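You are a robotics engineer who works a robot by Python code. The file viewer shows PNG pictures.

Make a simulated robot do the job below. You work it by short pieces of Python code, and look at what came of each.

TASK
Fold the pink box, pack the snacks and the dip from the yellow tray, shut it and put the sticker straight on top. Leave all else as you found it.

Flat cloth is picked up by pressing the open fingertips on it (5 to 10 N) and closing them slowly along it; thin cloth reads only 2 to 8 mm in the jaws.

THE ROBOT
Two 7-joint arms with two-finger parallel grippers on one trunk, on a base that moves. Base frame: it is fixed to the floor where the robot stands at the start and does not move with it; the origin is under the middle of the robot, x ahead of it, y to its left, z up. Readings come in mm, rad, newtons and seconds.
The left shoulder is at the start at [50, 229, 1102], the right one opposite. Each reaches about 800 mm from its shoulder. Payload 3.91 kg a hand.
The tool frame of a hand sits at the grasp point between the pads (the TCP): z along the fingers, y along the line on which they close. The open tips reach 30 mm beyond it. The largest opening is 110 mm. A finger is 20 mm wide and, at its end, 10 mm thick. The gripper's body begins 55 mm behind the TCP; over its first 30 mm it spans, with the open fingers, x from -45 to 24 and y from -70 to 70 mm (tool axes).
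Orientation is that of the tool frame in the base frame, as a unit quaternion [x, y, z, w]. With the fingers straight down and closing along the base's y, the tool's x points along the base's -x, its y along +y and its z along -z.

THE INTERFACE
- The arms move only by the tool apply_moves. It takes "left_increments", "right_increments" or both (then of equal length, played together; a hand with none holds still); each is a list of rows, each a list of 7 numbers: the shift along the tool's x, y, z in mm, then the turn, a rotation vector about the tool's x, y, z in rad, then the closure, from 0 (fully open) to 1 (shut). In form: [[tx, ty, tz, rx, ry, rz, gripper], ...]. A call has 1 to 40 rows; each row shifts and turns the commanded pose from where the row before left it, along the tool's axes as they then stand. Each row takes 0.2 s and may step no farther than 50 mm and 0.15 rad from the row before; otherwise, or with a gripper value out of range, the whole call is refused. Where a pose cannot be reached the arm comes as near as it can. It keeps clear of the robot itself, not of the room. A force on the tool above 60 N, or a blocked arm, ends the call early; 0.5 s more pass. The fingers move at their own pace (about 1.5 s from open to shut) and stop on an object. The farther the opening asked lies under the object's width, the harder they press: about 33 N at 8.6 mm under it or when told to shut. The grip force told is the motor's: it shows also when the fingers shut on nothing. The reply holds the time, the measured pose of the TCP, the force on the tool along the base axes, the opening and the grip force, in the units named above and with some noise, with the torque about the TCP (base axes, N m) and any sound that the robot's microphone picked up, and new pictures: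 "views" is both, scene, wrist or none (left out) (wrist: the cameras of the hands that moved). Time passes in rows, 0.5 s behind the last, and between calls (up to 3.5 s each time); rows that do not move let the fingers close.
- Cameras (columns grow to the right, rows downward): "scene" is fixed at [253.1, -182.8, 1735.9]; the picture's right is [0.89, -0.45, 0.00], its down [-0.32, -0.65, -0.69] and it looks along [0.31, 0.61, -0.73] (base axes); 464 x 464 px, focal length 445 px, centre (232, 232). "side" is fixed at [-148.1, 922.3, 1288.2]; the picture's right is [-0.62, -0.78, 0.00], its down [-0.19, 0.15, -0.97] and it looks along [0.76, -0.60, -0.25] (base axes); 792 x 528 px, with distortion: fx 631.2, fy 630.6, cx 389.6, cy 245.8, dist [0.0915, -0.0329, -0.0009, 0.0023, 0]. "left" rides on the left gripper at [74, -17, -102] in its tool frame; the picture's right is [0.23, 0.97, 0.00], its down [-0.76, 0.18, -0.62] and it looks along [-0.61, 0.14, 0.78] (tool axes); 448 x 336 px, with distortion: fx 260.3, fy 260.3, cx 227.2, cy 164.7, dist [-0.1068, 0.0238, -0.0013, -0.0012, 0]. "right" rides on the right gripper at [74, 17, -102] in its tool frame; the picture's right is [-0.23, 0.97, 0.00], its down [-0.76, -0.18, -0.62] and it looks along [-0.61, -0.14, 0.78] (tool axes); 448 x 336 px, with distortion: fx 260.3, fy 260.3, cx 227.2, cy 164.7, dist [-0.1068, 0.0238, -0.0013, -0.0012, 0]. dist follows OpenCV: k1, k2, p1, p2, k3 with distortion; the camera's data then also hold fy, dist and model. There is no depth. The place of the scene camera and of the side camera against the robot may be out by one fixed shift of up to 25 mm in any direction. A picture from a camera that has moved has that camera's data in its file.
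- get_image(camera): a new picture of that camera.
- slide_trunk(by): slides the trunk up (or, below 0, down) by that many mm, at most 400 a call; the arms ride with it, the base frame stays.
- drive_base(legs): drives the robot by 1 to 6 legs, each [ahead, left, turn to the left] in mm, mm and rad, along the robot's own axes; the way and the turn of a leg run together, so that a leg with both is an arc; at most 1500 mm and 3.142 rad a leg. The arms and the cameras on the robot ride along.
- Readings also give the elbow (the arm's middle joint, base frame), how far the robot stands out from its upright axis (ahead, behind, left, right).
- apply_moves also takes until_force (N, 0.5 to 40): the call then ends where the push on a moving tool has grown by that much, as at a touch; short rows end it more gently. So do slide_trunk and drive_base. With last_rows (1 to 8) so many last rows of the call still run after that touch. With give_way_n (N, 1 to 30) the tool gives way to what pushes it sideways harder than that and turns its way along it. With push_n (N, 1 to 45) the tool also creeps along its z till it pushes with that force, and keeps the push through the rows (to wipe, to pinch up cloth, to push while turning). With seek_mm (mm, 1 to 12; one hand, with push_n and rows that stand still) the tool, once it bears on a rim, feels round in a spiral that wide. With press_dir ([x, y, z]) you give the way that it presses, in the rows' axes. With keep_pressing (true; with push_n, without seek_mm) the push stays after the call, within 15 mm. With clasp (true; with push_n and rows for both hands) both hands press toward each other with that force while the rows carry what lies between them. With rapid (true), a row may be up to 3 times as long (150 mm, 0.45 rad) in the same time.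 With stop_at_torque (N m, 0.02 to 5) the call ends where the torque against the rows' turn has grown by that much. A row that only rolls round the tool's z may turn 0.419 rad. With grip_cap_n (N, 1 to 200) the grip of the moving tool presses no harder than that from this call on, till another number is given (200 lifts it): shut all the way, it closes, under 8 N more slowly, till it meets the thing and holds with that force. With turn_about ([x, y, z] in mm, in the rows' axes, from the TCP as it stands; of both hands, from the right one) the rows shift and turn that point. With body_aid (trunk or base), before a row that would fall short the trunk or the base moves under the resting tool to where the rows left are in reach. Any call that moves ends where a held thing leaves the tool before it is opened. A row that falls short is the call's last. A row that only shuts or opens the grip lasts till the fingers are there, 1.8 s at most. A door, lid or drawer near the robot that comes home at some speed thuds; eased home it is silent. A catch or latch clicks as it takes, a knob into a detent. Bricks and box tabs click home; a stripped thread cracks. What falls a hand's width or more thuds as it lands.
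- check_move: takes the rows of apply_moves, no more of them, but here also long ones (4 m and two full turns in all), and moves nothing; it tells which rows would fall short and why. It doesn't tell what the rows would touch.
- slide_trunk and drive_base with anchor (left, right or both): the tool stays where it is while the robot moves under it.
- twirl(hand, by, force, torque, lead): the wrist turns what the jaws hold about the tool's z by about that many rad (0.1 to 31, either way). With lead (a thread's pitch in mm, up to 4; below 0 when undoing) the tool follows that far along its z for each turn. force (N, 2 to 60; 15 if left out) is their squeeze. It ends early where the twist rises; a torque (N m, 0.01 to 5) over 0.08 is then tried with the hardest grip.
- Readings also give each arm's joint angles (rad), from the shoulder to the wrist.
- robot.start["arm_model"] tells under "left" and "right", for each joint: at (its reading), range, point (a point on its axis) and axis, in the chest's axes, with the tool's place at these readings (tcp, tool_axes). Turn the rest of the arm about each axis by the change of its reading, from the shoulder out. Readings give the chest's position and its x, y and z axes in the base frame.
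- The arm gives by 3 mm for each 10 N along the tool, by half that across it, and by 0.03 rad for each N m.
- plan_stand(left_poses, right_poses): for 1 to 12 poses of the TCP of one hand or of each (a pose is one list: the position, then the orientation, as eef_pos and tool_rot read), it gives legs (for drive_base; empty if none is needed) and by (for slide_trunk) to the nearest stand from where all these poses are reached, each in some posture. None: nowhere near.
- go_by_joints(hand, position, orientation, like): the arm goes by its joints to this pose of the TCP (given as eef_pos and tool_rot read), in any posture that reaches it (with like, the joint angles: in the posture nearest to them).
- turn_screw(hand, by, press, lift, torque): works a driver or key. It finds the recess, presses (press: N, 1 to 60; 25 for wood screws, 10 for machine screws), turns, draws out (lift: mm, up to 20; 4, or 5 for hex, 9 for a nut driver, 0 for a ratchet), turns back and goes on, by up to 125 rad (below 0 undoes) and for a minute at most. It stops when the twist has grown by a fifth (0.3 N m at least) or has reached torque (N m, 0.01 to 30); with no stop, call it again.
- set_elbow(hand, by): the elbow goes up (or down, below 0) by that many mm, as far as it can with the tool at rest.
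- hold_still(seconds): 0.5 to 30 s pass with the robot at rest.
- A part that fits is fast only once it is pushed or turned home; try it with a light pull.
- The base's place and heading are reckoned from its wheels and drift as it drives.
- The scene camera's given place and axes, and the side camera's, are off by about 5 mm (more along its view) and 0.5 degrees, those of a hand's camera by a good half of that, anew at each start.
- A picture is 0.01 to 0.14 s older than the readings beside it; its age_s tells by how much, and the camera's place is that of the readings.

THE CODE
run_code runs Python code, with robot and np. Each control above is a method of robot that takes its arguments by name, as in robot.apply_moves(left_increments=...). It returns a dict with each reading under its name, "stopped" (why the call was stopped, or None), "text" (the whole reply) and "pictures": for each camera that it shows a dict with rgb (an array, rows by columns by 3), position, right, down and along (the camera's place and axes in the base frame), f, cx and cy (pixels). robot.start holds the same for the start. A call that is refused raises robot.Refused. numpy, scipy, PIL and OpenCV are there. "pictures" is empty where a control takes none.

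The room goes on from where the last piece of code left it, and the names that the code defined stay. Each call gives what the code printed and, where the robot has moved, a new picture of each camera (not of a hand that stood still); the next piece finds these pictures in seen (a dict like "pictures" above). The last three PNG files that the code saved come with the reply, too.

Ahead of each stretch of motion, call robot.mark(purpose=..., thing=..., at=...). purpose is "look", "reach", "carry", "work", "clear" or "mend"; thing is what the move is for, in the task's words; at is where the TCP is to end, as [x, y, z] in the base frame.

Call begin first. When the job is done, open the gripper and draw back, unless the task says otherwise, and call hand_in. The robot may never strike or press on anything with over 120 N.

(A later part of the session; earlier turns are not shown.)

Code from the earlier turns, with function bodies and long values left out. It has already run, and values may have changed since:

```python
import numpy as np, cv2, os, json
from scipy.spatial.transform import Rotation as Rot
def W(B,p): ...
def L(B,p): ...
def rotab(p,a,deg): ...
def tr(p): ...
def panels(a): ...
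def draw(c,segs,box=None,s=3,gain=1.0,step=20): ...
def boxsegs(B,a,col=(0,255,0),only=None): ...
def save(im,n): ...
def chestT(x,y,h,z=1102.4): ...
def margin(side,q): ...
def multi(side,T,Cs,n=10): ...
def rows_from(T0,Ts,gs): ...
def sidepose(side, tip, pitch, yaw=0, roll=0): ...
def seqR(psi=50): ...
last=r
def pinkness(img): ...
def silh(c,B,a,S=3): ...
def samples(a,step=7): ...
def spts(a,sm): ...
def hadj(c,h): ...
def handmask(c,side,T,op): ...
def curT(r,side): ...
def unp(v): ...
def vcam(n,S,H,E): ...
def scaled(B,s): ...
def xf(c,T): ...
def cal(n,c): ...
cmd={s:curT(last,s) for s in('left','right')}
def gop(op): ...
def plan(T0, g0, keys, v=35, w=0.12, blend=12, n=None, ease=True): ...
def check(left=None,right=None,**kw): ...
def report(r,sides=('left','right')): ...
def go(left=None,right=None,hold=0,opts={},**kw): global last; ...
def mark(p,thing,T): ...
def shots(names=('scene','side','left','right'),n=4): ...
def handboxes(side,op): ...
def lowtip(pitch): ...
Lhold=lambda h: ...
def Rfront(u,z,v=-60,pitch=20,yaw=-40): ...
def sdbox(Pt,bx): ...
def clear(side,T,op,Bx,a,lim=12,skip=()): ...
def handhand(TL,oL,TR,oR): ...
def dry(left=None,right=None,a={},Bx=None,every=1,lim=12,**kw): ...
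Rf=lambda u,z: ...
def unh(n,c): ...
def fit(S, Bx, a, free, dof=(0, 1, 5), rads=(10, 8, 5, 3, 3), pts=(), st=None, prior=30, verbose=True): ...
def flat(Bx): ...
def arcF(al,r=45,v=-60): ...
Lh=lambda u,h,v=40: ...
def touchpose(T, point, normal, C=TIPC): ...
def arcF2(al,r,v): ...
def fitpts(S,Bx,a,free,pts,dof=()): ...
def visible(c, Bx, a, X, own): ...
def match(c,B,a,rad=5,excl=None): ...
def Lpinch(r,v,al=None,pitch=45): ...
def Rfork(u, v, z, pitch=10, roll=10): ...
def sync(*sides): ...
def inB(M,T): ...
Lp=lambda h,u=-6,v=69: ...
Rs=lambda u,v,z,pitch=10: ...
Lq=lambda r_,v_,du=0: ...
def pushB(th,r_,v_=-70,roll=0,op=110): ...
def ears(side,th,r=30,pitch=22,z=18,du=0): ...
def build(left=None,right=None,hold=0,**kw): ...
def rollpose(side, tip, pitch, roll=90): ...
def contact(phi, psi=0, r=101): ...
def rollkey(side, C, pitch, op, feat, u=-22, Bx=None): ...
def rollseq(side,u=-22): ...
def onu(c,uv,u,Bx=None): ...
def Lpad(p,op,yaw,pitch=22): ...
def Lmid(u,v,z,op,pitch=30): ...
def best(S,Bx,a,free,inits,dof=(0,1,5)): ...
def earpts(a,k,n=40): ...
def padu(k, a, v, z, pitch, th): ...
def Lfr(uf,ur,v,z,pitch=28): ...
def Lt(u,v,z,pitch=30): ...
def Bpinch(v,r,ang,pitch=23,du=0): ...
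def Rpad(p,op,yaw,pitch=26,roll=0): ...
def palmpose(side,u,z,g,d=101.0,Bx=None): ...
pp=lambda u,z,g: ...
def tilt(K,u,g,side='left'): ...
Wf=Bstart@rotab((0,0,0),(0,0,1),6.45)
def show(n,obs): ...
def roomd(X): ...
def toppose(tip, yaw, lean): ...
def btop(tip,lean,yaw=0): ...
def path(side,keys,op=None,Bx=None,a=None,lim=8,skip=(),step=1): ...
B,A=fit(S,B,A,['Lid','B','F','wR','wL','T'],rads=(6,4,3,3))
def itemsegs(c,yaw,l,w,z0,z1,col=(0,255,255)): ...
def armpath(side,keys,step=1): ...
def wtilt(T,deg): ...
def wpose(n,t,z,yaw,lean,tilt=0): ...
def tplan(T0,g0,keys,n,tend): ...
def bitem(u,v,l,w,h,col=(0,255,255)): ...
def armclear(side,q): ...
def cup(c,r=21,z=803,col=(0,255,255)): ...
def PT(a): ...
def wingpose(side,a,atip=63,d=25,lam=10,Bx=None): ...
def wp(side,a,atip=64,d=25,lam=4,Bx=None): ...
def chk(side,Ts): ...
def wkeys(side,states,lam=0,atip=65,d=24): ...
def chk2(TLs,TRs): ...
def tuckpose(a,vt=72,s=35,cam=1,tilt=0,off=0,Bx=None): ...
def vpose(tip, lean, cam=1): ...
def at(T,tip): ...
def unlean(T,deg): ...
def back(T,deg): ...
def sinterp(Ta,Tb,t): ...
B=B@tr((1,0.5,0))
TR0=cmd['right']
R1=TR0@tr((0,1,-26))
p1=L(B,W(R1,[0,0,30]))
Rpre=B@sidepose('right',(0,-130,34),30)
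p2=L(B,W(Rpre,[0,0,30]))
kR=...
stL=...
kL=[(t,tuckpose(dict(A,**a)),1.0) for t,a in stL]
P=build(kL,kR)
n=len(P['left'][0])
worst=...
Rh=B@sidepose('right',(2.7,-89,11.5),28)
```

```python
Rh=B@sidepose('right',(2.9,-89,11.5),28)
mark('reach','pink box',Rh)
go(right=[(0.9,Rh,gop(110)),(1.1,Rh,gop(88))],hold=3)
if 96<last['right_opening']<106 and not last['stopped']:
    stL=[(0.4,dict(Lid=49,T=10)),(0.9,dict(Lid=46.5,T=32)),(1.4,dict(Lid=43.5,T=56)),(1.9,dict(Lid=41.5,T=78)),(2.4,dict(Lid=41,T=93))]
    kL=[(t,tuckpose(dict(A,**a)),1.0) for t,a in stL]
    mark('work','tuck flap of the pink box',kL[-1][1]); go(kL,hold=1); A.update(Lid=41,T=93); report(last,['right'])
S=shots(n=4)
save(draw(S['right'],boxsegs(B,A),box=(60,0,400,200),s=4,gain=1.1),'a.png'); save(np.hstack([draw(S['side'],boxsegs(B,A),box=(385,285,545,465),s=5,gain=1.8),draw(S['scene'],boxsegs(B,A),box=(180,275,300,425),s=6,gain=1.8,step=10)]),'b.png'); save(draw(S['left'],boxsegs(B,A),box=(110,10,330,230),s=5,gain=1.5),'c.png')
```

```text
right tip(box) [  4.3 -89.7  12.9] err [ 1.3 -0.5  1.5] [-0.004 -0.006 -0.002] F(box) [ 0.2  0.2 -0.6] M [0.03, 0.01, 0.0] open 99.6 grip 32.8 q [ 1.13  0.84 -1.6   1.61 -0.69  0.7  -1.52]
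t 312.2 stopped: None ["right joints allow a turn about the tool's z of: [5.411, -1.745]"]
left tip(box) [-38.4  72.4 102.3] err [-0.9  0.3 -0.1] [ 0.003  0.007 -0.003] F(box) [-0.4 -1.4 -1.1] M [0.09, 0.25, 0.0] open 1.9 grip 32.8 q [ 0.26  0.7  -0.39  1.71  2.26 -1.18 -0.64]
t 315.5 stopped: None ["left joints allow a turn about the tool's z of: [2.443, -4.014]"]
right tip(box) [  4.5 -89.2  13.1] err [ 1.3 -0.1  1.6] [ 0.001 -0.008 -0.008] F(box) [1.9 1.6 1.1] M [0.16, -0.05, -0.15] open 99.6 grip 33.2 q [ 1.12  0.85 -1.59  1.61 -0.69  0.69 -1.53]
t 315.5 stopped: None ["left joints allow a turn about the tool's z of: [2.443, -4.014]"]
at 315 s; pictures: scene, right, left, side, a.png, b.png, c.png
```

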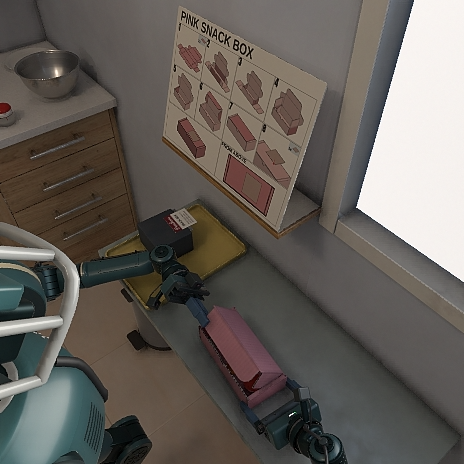

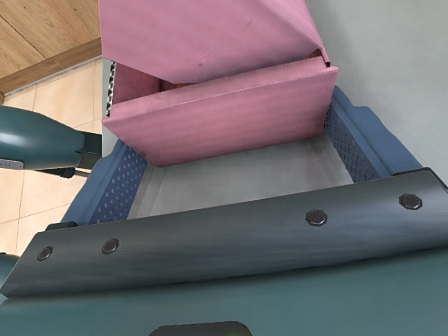

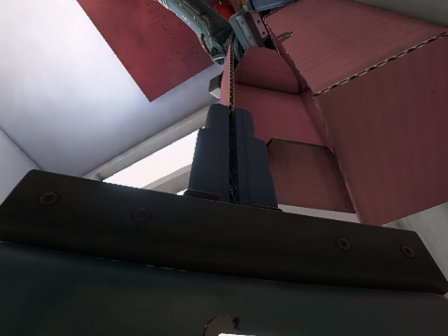

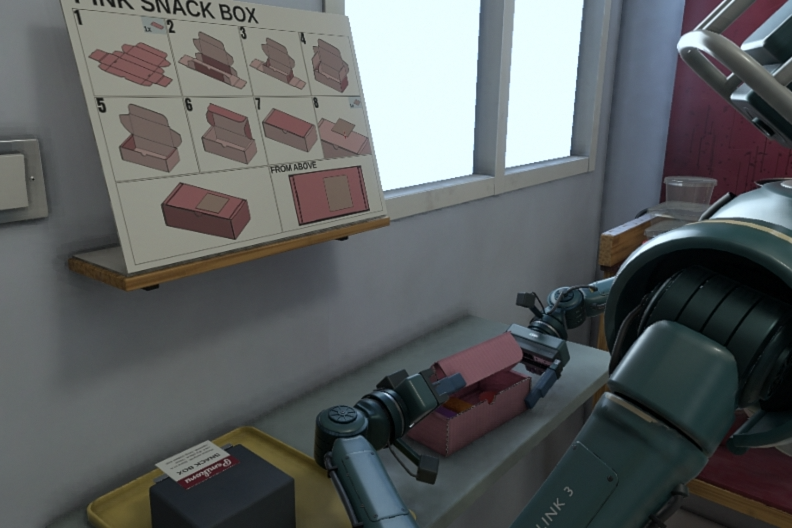

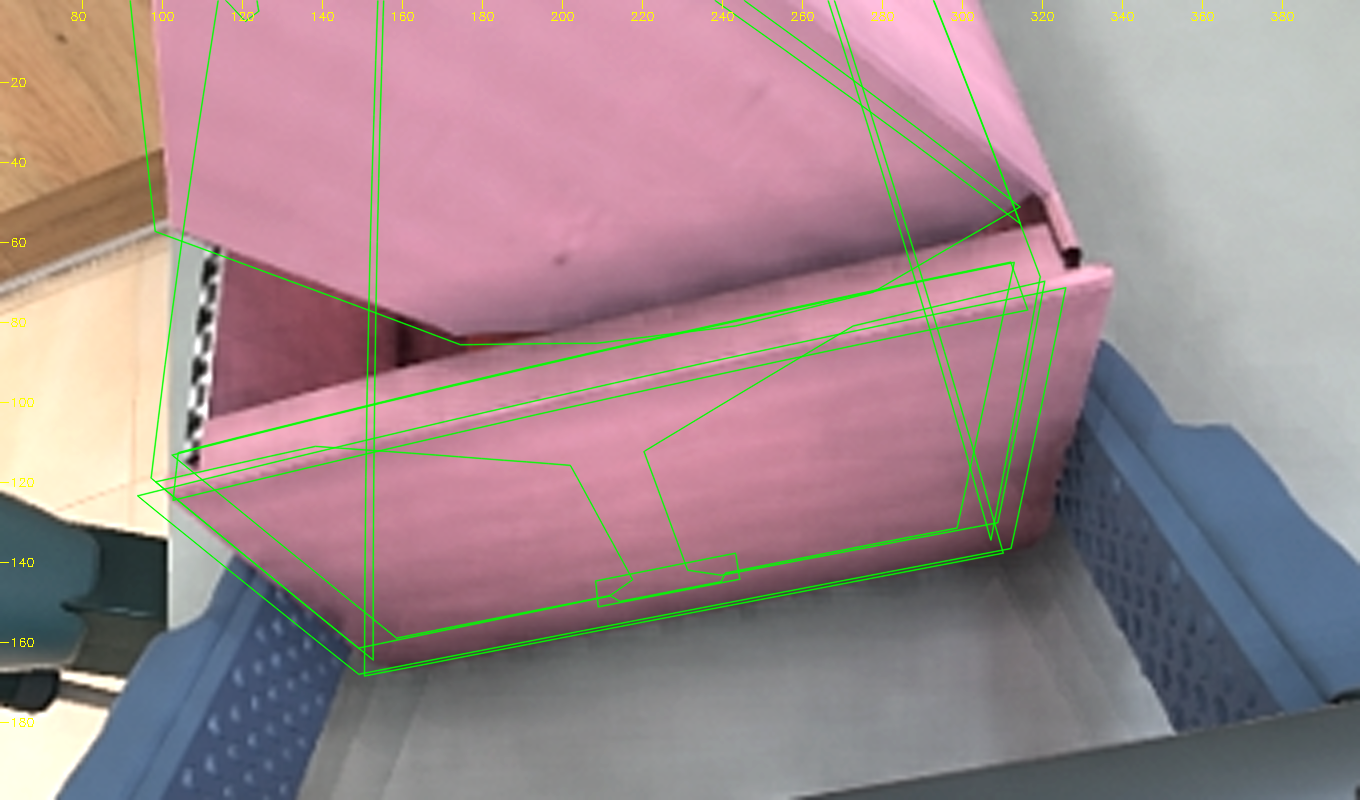

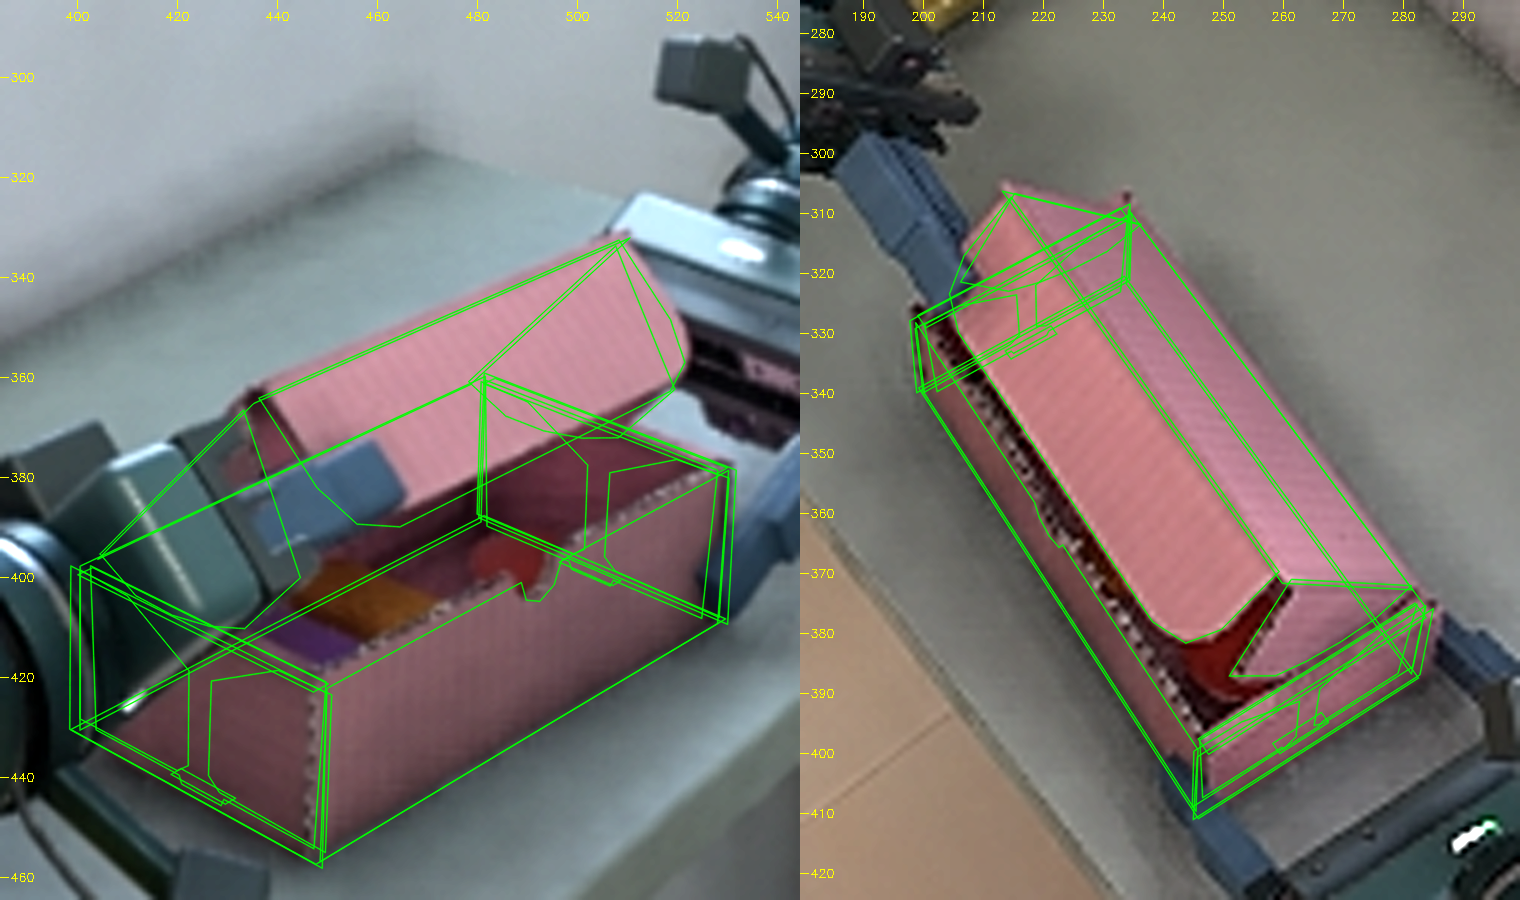

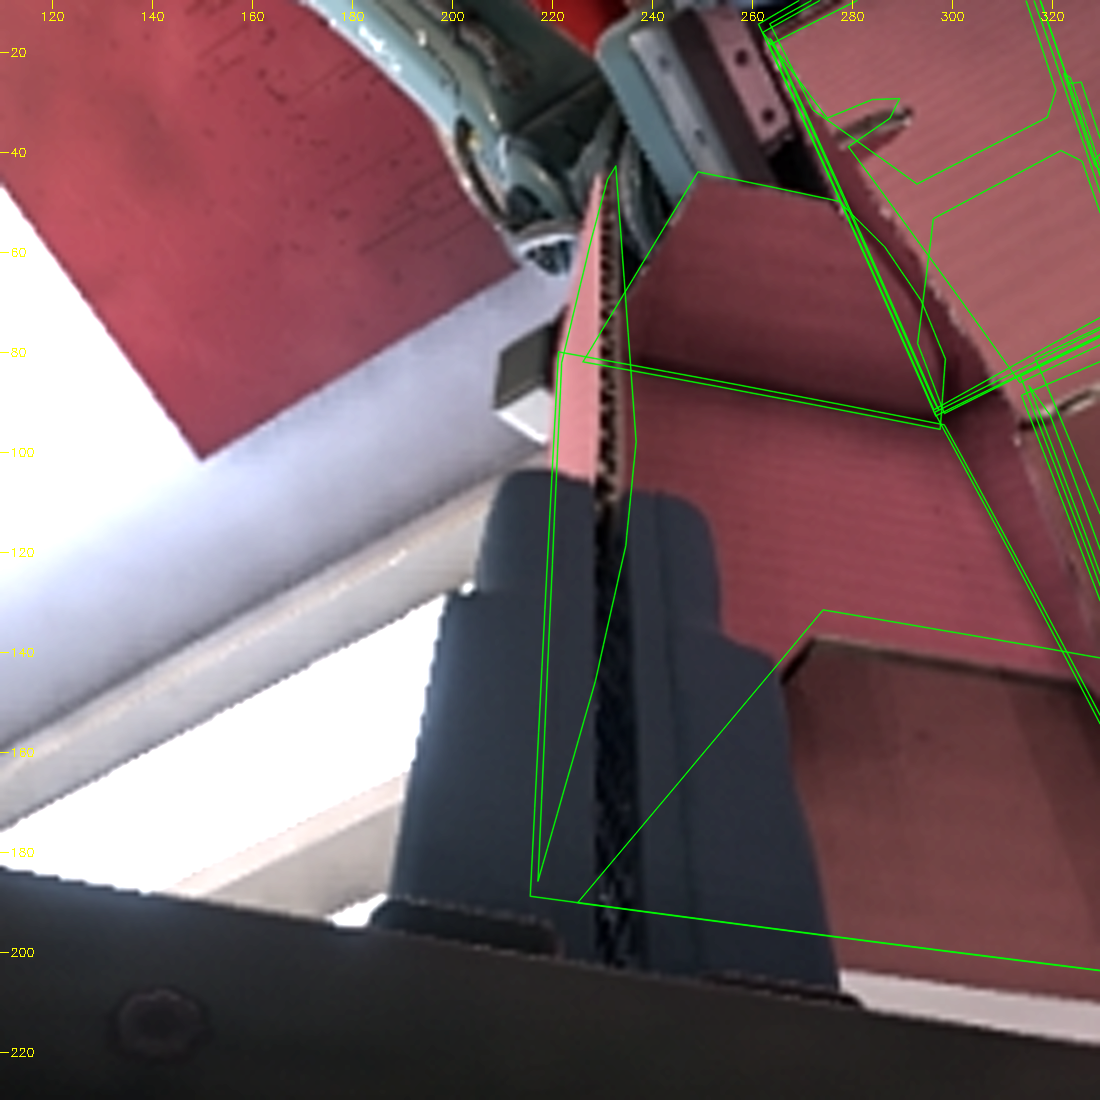

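```python
B=B@tr((2.5,0.5,0))@rotab((0,0,0),(0,0,1),0.8); A.update(B=90)
Bo=B@rotab((0,0,0),(0,0,1),-0.8)@tr((-2.5,-0.5,0)); Ao=dict(A,B=89.5)
ar=dict(Ao,Lid=43,T=52); Tr=tuckpose(ar,Bx=Bo)
Hv=vpose((-22,-25,152),0)
Tw=tuckpose(ar,106,Bx=Bo); p1=L(B,W(Tw,[0,0,30])); print(p1,np.degrees(Rot.from_matrix(Tw[:3,:3].T@Hv[:3,:3]).magnitude()))
kE=[(0.6,tuckpose(dict(Ao,Lid=42,T=73),Bx=Bo),1.0),(1.3,Tr,1.0),(1.5,Tr,gop(20))]
kL=kE+[(1.8,Tr,None),(2.4,Tw,None),(3.2,at(sinterp(Tw,Hv,0.28),(-44,104,160)),gop(35.5)),(4.1,at(sinterp(Tw,Hv,0.66),(-32,45,168)),None),(5.2,Hv,None)]
a2=dict(A,Lid=38,T=43)
path('left',kL,a=a2,lim=14,skip=('T',)); print('-'); path('left',kL,a=a2,lim=10,skip=tuple(k for k in panels(A) if k!='T')); armpath('left',kL); check(kL)
print(min(handhand(T,36,cmd['right'],100) for T in build(kL)['left'][0]+[vpose((-30,-25,70),23)]))
```

```text
[-50.45294    106.21478644 121.66182308] 116.98869624738116
0 [-40.  72. 103.] [(4.1, 'f+2', 'wL'), (5.2, 'f+', 'wL')]
1 [-42.  72. 105.] [(5.6, 'f+2', 'wL'), (7.6, 'f+', 'wL')]
2 [-44.  72. 108.] [(8.1, 'f+2', 'wL'), (10.6, 'f+', 'wL')]
3 [-46.  72. 111.] [(10.6, 'f+2', 'wL'), (13.3, 'f+', 'wL')]
4 [-48.  72. 113.] [(12.8, 'f+2', 'wL')]
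13 [-51.  83. 122.] [(8.8, 'wrist', 'disp')]
14 [-51.  95. 122.] [(2.8, 'wrist', 'disp')]
15 [-50. 104. 122.] [(2.8, 'wrist', 'disp')]
16 [-50. 106. 122.] [(4.4, 'wrist', 'disp')]
-
3 [-46.  72. 111.] [(9.3, 'f-', 'T')]
4 [-48.  72. 113.] [(7.4, 'f-', 'T')]
5 [-49.  72. 116.] [(5.4, 'f-', 'T'), (9.8, 'f-2', 'T')]
6 [-50.  72. 119.] [(3.3, 'f-', 'T'), (9.5, 'f-2', 'T')]
7 [-51.  72. 121.] [(1.8, 'f-', 'T'), (9.4, 'f-2', 'T')]
8 [-51.  72. 122.] [(1.2, 'f-', 'T'), (9.4, 'f-2', 'T')]
9 [-51.  72. 122.] [(-4.7, 'f-', 'T'), (9.4, 'f-2', 'T')]
10 [-51.  72. 122.] [(-4.0, 'f-', 'T'), (9.4, 'f-2', 'T')]
11 [-51.  72. 122.] [(-4.0, 'f-', 'T'), (9.4, 'f-2', 'T')]
12 [-51.  74. 122.] [(-3.7, 'f-', 'T')]
13 [-51.  83. 122.] [(-1.3, 'f-', 'T'), (8.8, 'wrist', 'disp')]
14 [-51.  95. 122.] [(2.8, 'wrist', 'disp'), (8.0, 'f-', 'T')]
15 [-50. 104. 122.] [(2.8, 'wrist', 'disp')]
16 [-50. 106. 122.] [(4.4, 'wrist', 'disp')]
0 [-27. 111. 103.] [ 0.23  0.65 -0.34  1.7   2.22 -1.22 -0.59] 0.0 {'fore-disp': 21, 'wrist-disp': 19}
1 [-29. 112. 105.] [ 0.22  0.63 -0.3   1.72  2.19 -1.24 -0.48] 0.0 {'fore-disp': 23, 'wrist-disp': 20}
2 [-31. 112. 108.] [ 0.2   0.61 -0.28  1.73  2.16 -1.25 -0.35] 0.0 {'wrist-disp': 21}
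3 [-33. 112. 111.] [ 0.19  0.6  -0.25  1.75  2.14 -1.26 -0.24] 0.0 {'wrist-disp': 21}
4 [-34. 112. 113.] [ 0.18  0.58 -0.23  1.76  2.13 -1.27 -0.14] 0.0 {'wrist-disp': 22}
5 [-36. 112. 116.] [ 0.18  0.57 -0.21  1.77  2.12 -1.28 -0.03] 0.0 {'wrist-disp': 23}
6 [-37. 112. 119.] [ 0.18  0.57 -0.2   1.78  2.11 -1.29  0.08] 0.0 {'wrist-disp': 25}
12 [-37. 114. 122.] [ 0.16  0.5  -0.13  1.78  2.04 -1.35  0.21] 0.0 {'wrist-disp': 25}
13 [-36. 123. 122.] [ 0.16  0.51 -0.11  1.78  2.05 -1.38  0.21] 0.0 {'wrist-disp': 17}
14 [-35. 135. 122.] [ 0.15  0.52 -0.08  1.76  2.07 -1.4   0.2 ] 0.0 {'fore-disp': 18, 'wrist-disp': 7}
15 [-34. 144. 122.] [ 0.15  0.53 -0.06  1.75  2.08 -1.43  0.2 ] 0.0 {'fore-disp': 13, 'wrist-disp': 0}
16 [-34. 146. 122.] [ 0.15  0.53 -0.05  1.75  2.08 -1.43  0.2 ] 0.0 {'fore-disp': 13, 'wrist-disp': 0}
17 [-33. 146. 127.] [ 0.16  0.55 -0.06  1.78  2.05 -1.43  0.2 ] 0.0 {'wrist-disp': 12}
36 rows: every row is in reach
62.5
at 315 s; pictures: scene, side
```

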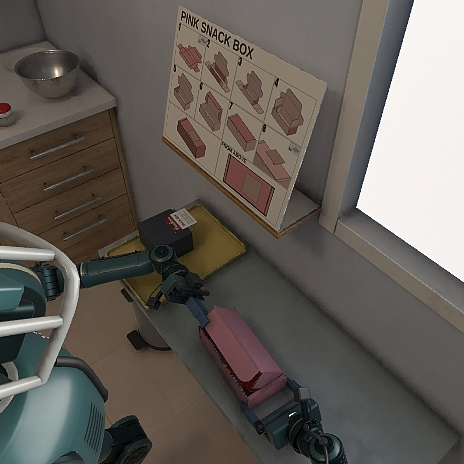

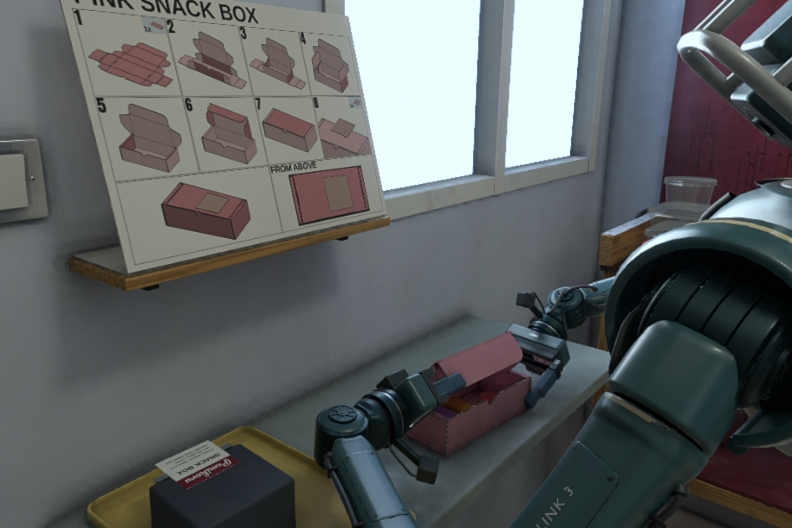

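```python
kE=[(0.6,tuckpose(dict(Ao,Lid=42,T=73),Bx=Bo),1.0),(1.3,Tr,1.0),(1.7,Tr,gop(35.5))]
kL=kE+[(1.8,Tr,None),(2.3,at(sinterp(Tw,Hv,0.09),(-51,90,126)),None),(2.7,at(sinterp(Tw,Hv,0.2),(-50,108,137)),None),(3.4,at(sinterp(Tw,Hv,0.42),(-44,100,168)),None),(4.2,at(sinterp(Tw,Hv,0.72),(-32,38,170)),None),(5.2,Hv,None)]
P=build(kL)['left']; bad=[]
for i,(T,g) in enumerate(zip(*P)):
    if i>11:
        c=clear('left',T,110*(1-g),B,a2,12)
        if c: print(i,c[:3]); bad.append(c[0][0])
armpath('left',kL); check(kL)
```

```text
12 [(6.0, 'f-', 'T')]
13 [(9.8, 'f-', 'T')]
0 [-27. 111. 104.] [ 0.23  0.65 -0.34  1.7   2.22 -1.21 -0.58] 0.0 {'fore-disp': 22, 'wrist-disp': 20}
1 [-29. 112. 106.] [ 0.22  0.63 -0.31  1.72  2.19 -1.23 -0.45] 0.0 {'fore-disp': 24, 'wrist-disp': 20}
2 [-32. 112. 109.] [ 0.2   0.62 -0.28  1.74  2.17 -1.24 -0.31] 0.0 {'wrist-disp': 21}
3 [-34. 112. 112.] [ 0.19  0.6  -0.25  1.75  2.15 -1.26 -0.2 ] 0.0 {'wrist-disp': 22}
4 [-35. 112. 115.] [ 0.18  0.59 -0.23  1.76  2.13 -1.27 -0.08] 0.0 {'wrist-disp': 23}
5 [-36. 112. 118.] [ 0.18  0.58 -0.22  1.77  2.12 -1.28  0.04] 0.0 {'wrist-disp': 24}
32 rows: every row is in reach
at 315 s; pictures: scene, side
```

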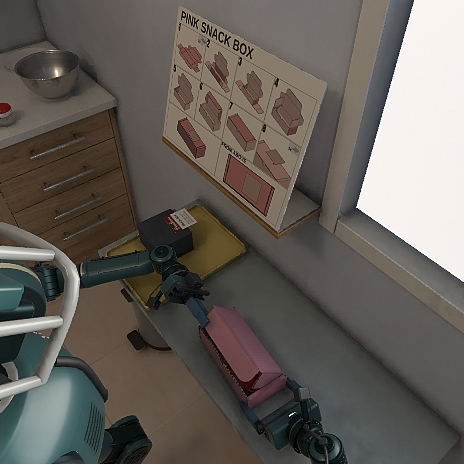

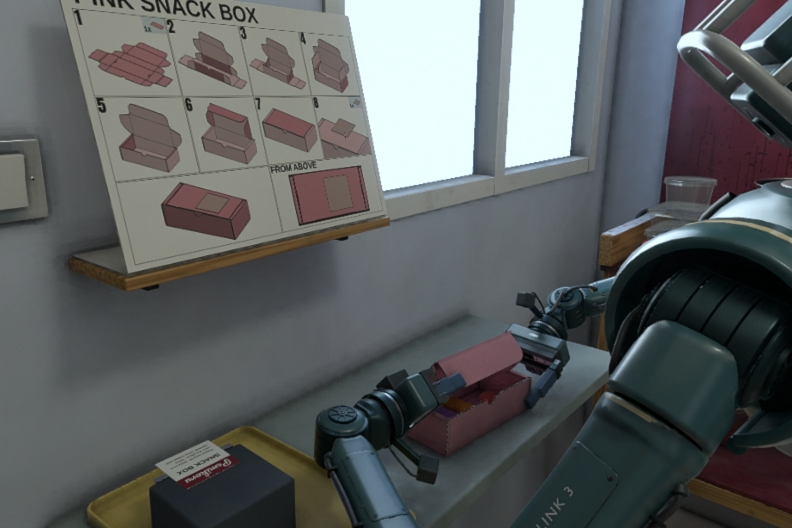

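```python
go(kE,hold=1)
S=shots(n=4); A.update(Lid=38,T=43)
save(draw(S['right'],boxsegs(B,A),box=(60,0,400,200),s=4,gain=1.1),'a.png'); save(np.hstack([draw(S['side'],boxsegs(B,A),box=(385,285,545,465),s=5,gain=1.8),draw(S['scene'],boxsegs(B,A),box=(180,275,300,425),s=6,gain=1.8,step=10)]),'b.png'); save(draw(S['left'],boxsegs(B,A),box=(110,10,330,230),s=5,gain=1.5),'c.png')
```

```text
left tip(box) [-52.6  71.7 121.8] err [-1.6 -0.7  0.1] [-0.001 -0.002 -0.   ] F(box) [ 0.4 -0.  -1.4] M [-0.03, 0.01, 0.02] open 35.9 grip 0.0 q [ 0.27  0.81 -0.47  1.8   2.38 -1.08  0.01]
t 318.3 stopped: None ["left joints allow a turn about the tool's z of: [3.316, -3.316]"]
at 318 s; pictures: scene, left, side, a.png, b.png, c.png
```

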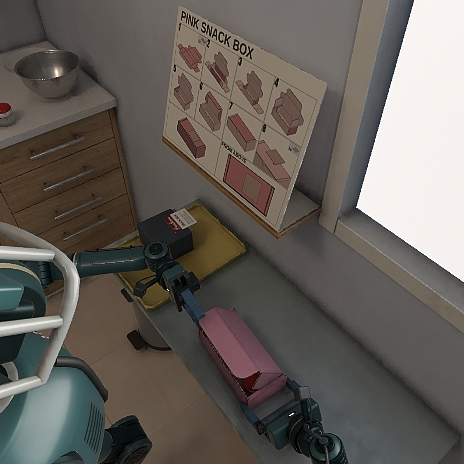

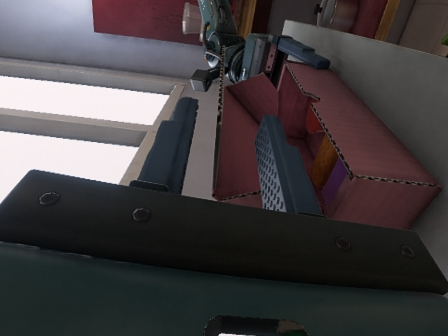

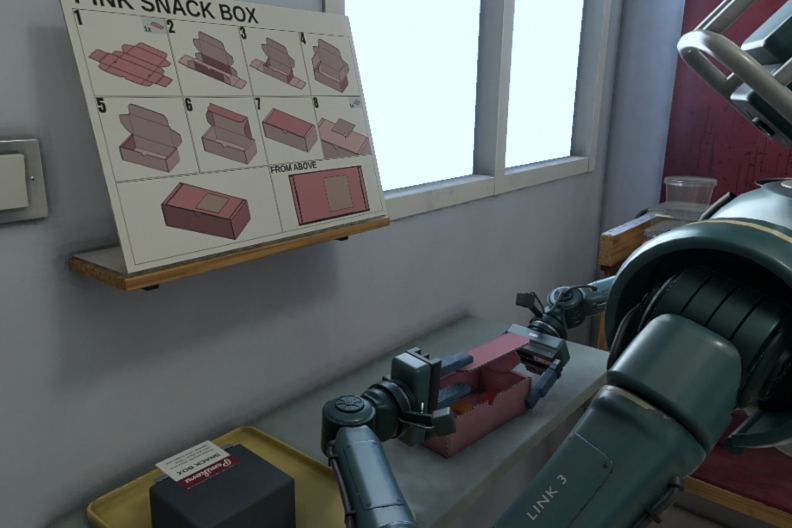

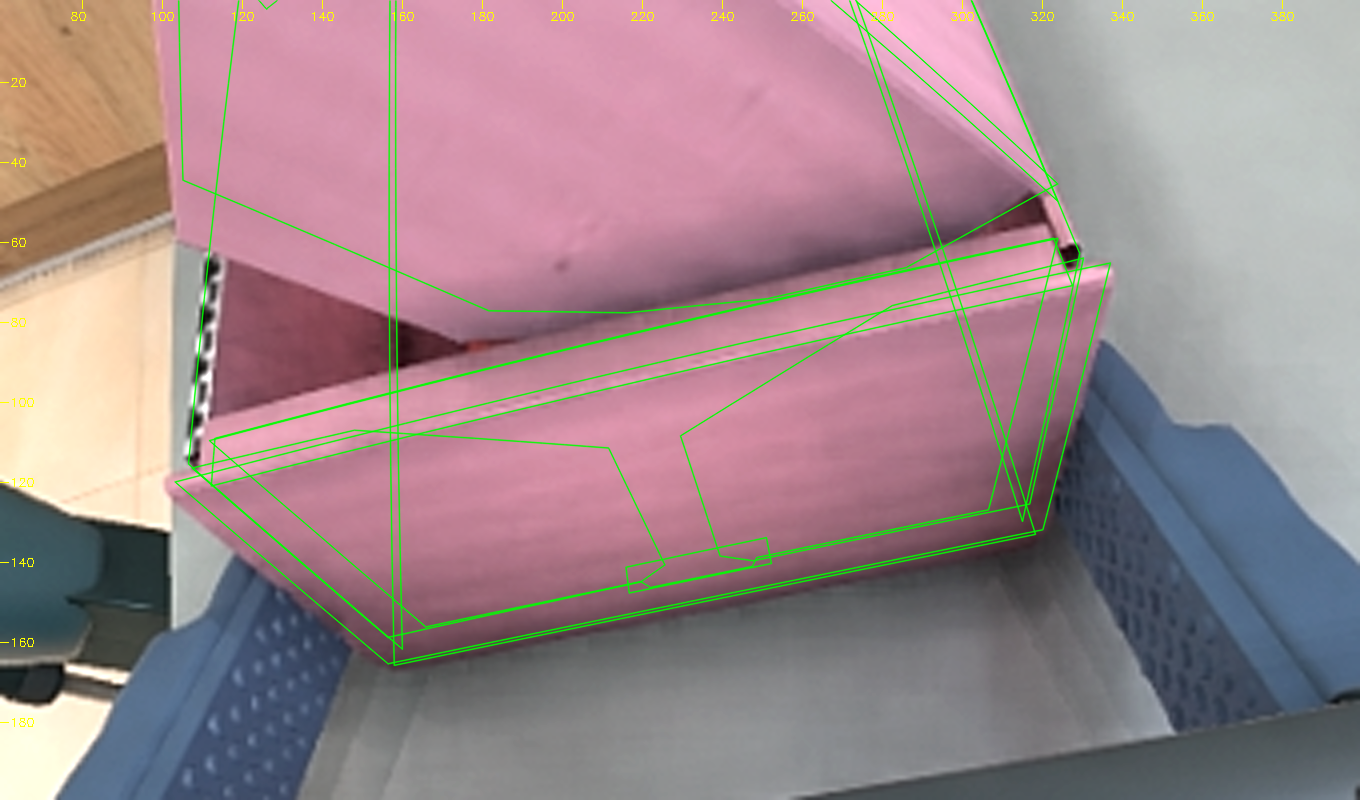

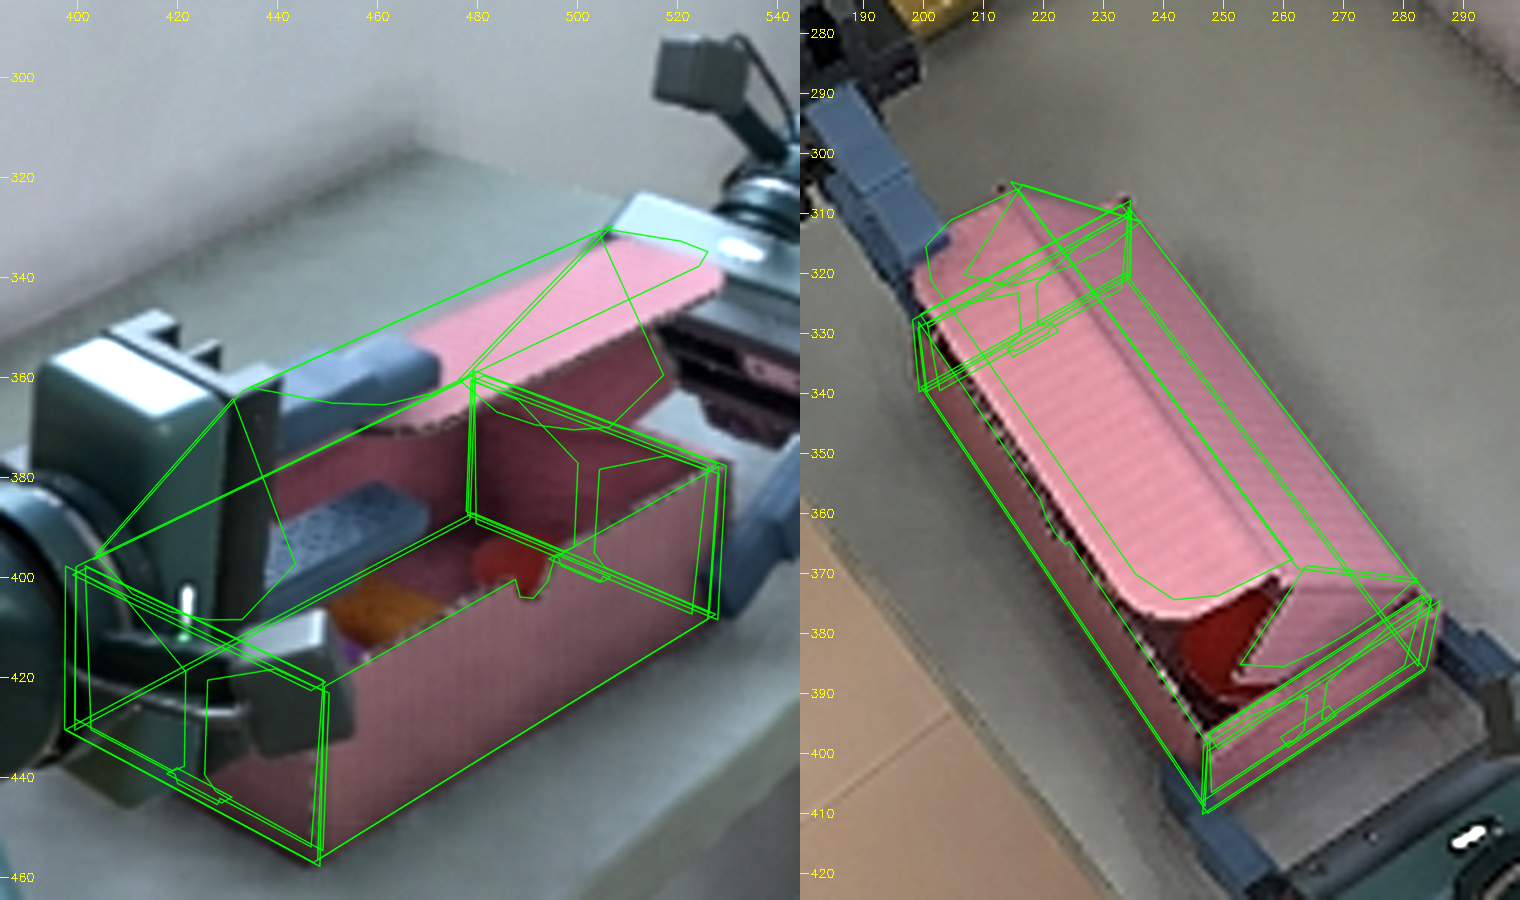

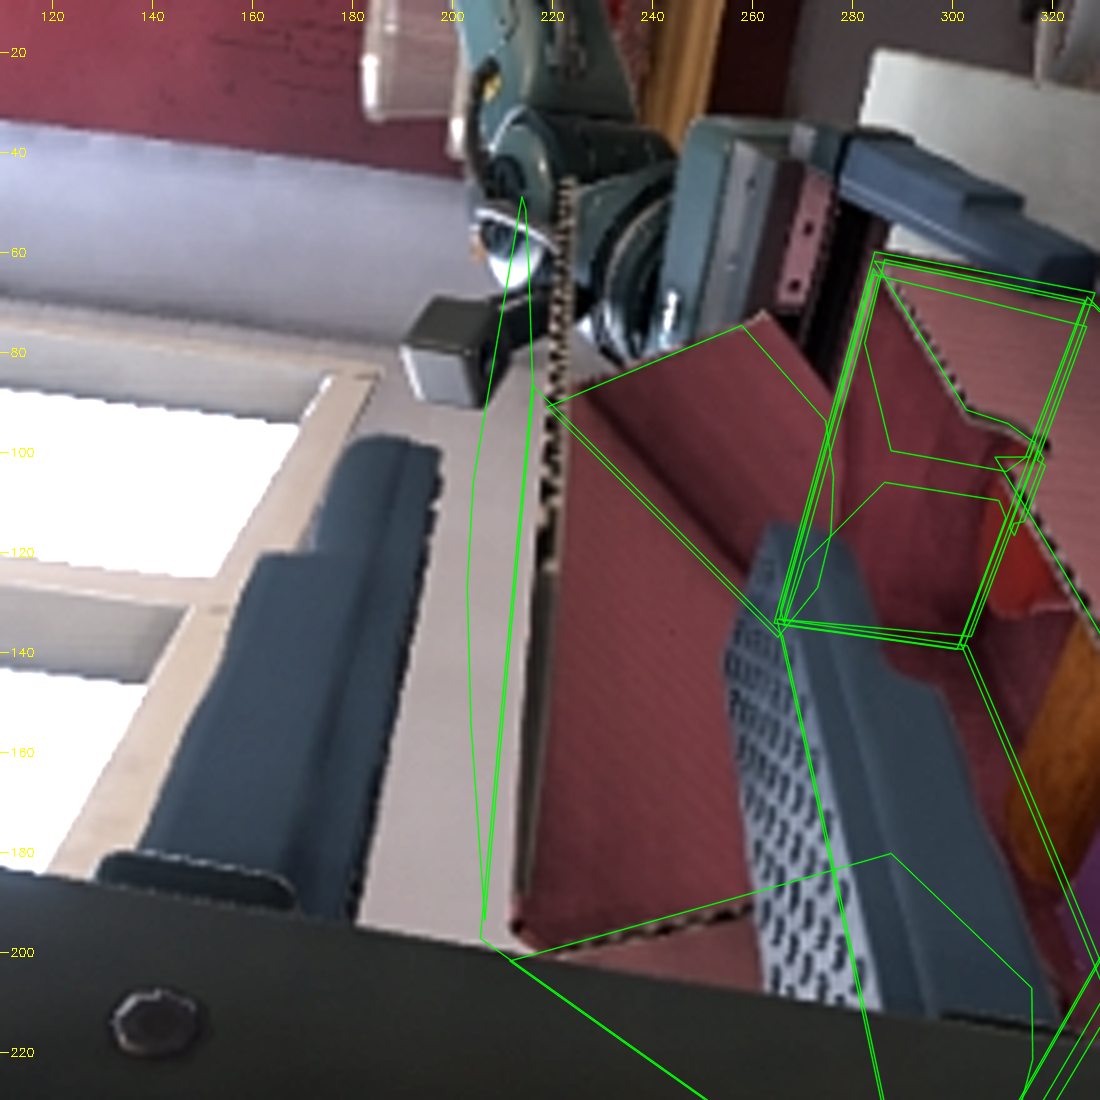

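```python
A.update(Lid=41.5,T=47)
Hv=vpose((-24,-25,146),0)
kL=[(0.5,at(sinterp(Tw,Hv,0.09),(-52,90,125)),None),(0.9,at(sinterp(Tw,Hv,0.2),(-51,108,136)),None),(1.6,at(sinterp(Tw,Hv,0.42),(-44,100,165)),None),(2.4,at(sinterp(Tw,Hv,0.72),(-33,38,165)),None),(3.3,Hv,None)]
path('left',kL,lim=8)
mark('reach','tuck flap of the pink box',vpose((-24,-25,127),0)); go(kL)
S=shots(n=5)
save(np.hstack([draw(S['side'],boxsegs(B,A),box=(385,285,545,465),s=5,gain=1.8),draw(S['scene'],boxsegs(B,A),box=(180,275,300,425),s=6,gain=1.8,step=10)]),'b.png'); save(draw(S['left'],boxsegs(B,A),box=(80,0,400,230),s=4,gain=1.3),'c.png')
```

```text
left tip(box) [-25.4 -27.  145.7] err [-1.1 -2.2 -0.3] [ 0.001  0.001 -0.004] F(box) [-0.4  0.4 -0.1] M [-0.04, 0.03, 0.03] open 35.9 grip 0.0 q [ 1.52  0.25 -1.36  1.64  1.54 -1.78 -0.17]
t 323.0 stopped: None ["left joints allow a turn about the tool's z of: [2.793, -3.142]"]
at 323 s; pictures: scene, left, side, b.png, c.png
```

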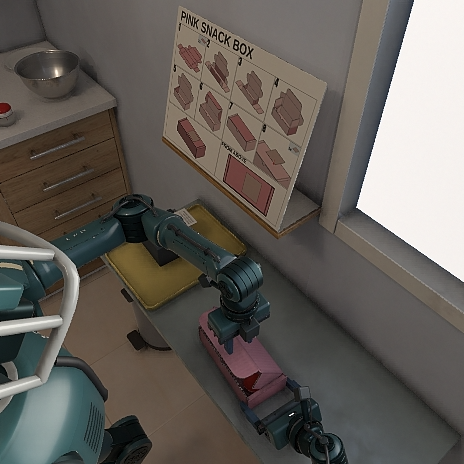

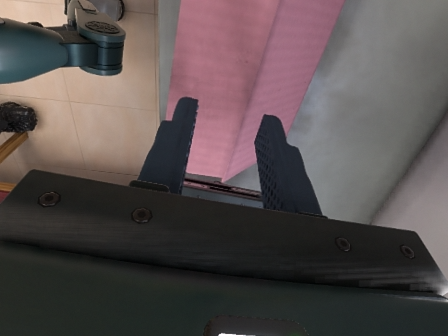

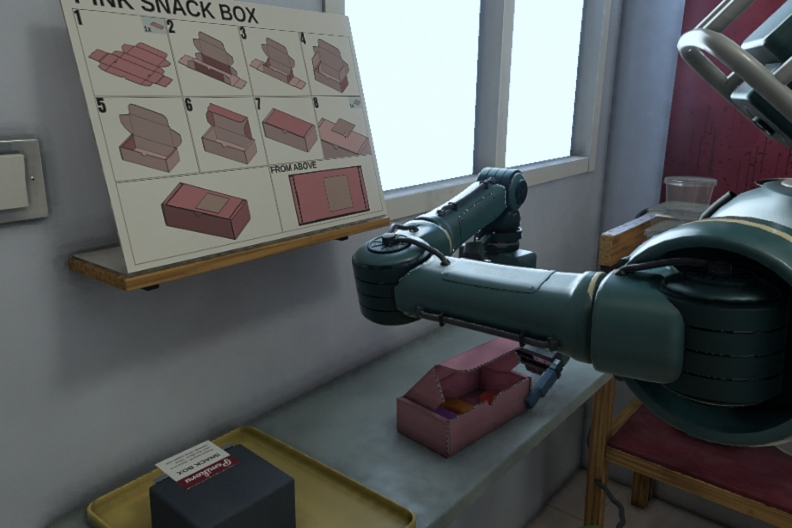

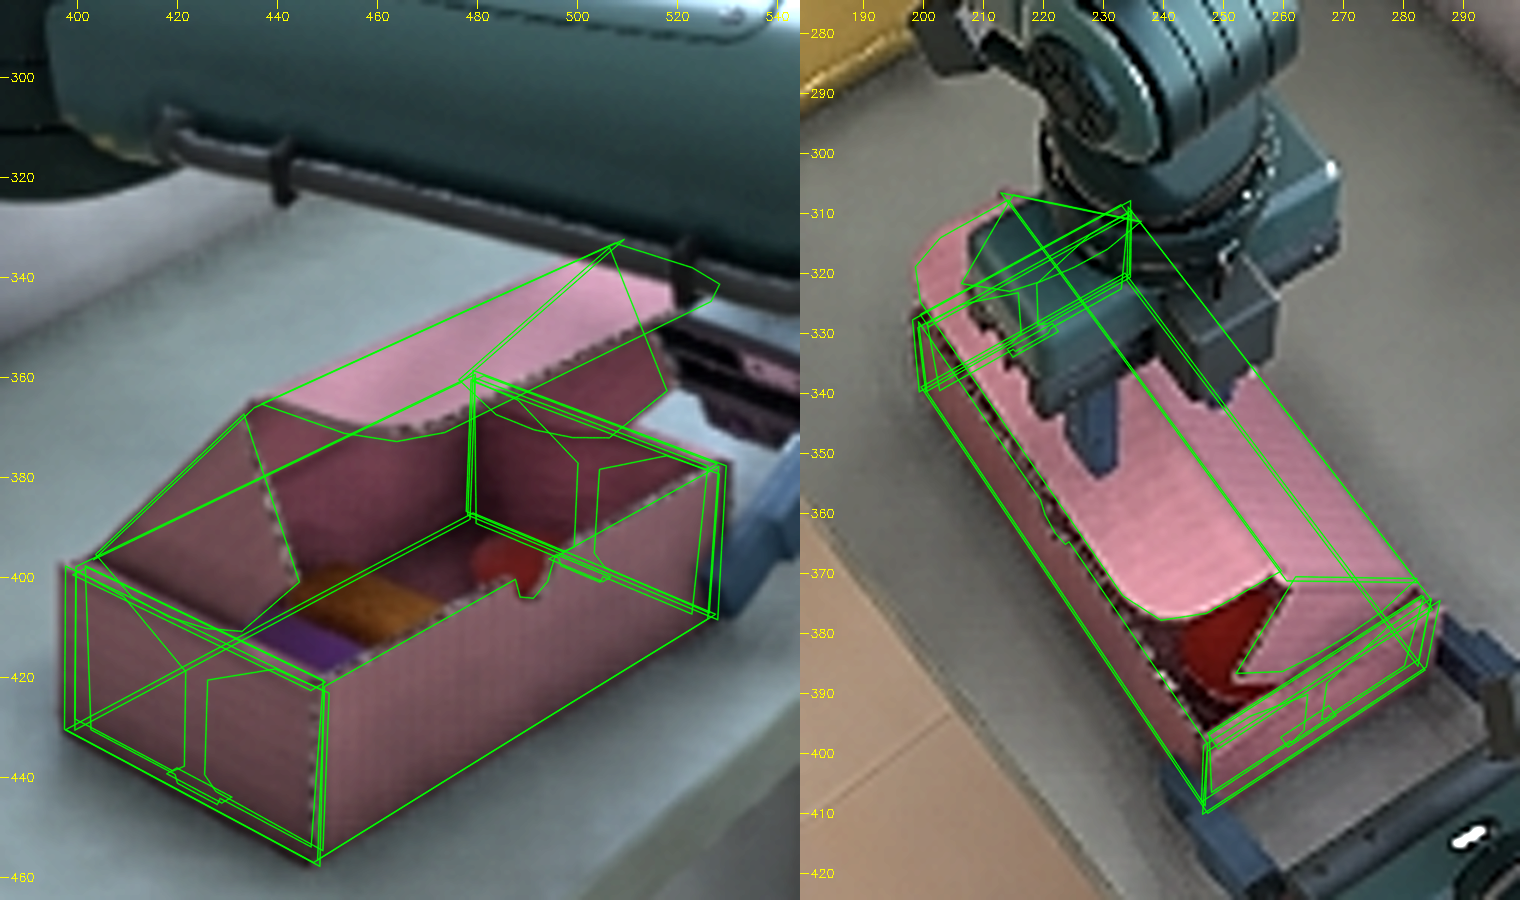

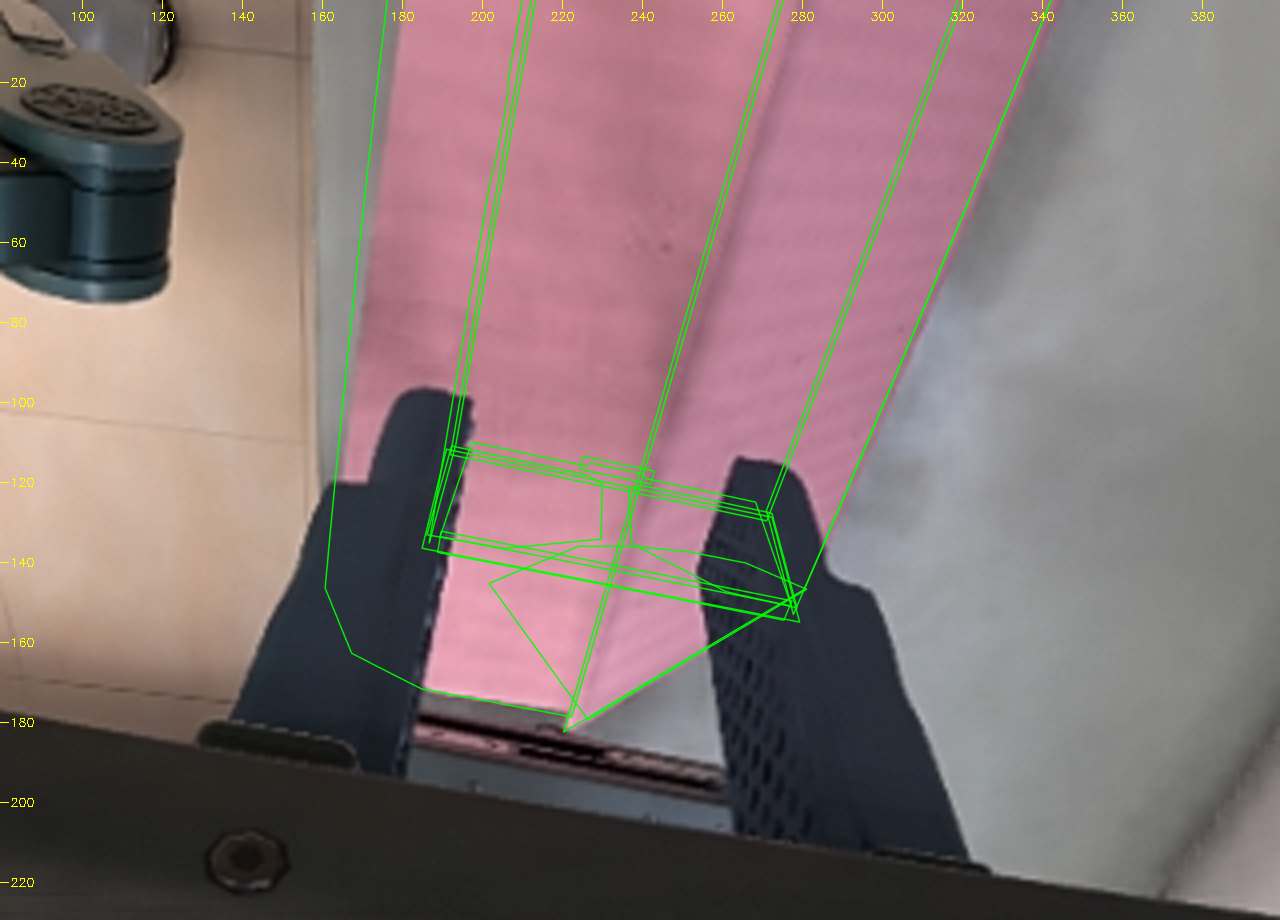

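```python
sync('left'); OP=35.9
def vdie(al,th,lam,s=29.4,lead=(0,0),v=-25,op=OP):
    a,f,l=np.radians([al,al+th,lam]); C=np.array([49.5-95.5*np.sin(a),54+95.5*np.cos(a)])
    E=C+s*np.array([-np.sin(f),np.cos(f)])+1.3*np.array([np.cos(f),np.sin(f)]); c=E+op/2*np.array([np.cos(l),np.sin(l)])+lead
    return vpose((c[0],v,c[1]),lam)
kL=[(0.6,vdie(41.5,46,0,lead=(1.5,0)),None),(1.1,vdie(43,62,5,lead=(2,-0.5)),None),(1.6,vdie(46,80,11,lead=(3,-1)),None),(2.1,vdie(49,97,15,lead=(4,-1)),None),(2.7,vdie(52,110,17,lead=(4,-1)),None)]
print([L(B,W(k[1],[0,0,30])).round(1).tolist() for k in kL]); check(kL)
mark('work','tuck flap of the pink box',kL[-1][1]); go(kL,hold=2); report(last,['right']); A.update(Lid=52,T=110)
S=shots(n=5)
save(np.hstack([draw(S['side'],boxsegs(B,A),box=(385,315,545,465),s=6,gain=1.8),draw(S['scene'],boxsegs(B,A),box=(180,275,300,425),s=6,gain=1.8,step=10)]),'b.png'); save(draw(S['left'],boxsegs(B,A),box=(80,0,400,230),s=4,gain=1.3),'c.png'); save(draw(S['right'],boxsegs(B,A),box=(60,0,400,200),s=4,gain=1.1),'a.png')
```

```text
[[-23.6, -25.0, 128.1], [-24.5, -25.0, 118.6], [-23.1, -25.0, 106.5], [-18.8, -25.0, 96.7], [-14.9, -25.0, 89.5]]
14 rows: every row is in reach
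left tip(box) [-17.7 -24.8  91.1] err [-2.5  0.1  1.7] [-0.009  0.009  0.   ] F(box) [-6.2 -0.2  3.8] M [-0.04, 0.25, -0.05] open 36.5 grip 2.8 q [ 1.46  0.3  -1.51  1.87  1.19 -1.62 -0.01]
t 326.3 stopped: None ["left joints allow a turn about the tool's z of: [2.967, -3.142]"]
right tip(box) [  2.6 -90.4  11.9] err [ 3.1 -0.5  0.6] [-0.006 -0.003 -0.016] F(box) [ 5.1 -0.3 -0.9] M [0.0, 0.12, -0.31] open 99.6 grip 32.9 q [ 1.14  0.84 -1.62  1.6  -0.67  0.68 -1.53]
t 326.3 stopped: None ["left joints allow a turn about the tool's z of: [2.967, -3.142]"]
at 326 s; pictures: scene, left, side, b.png, c.png, a.png
```

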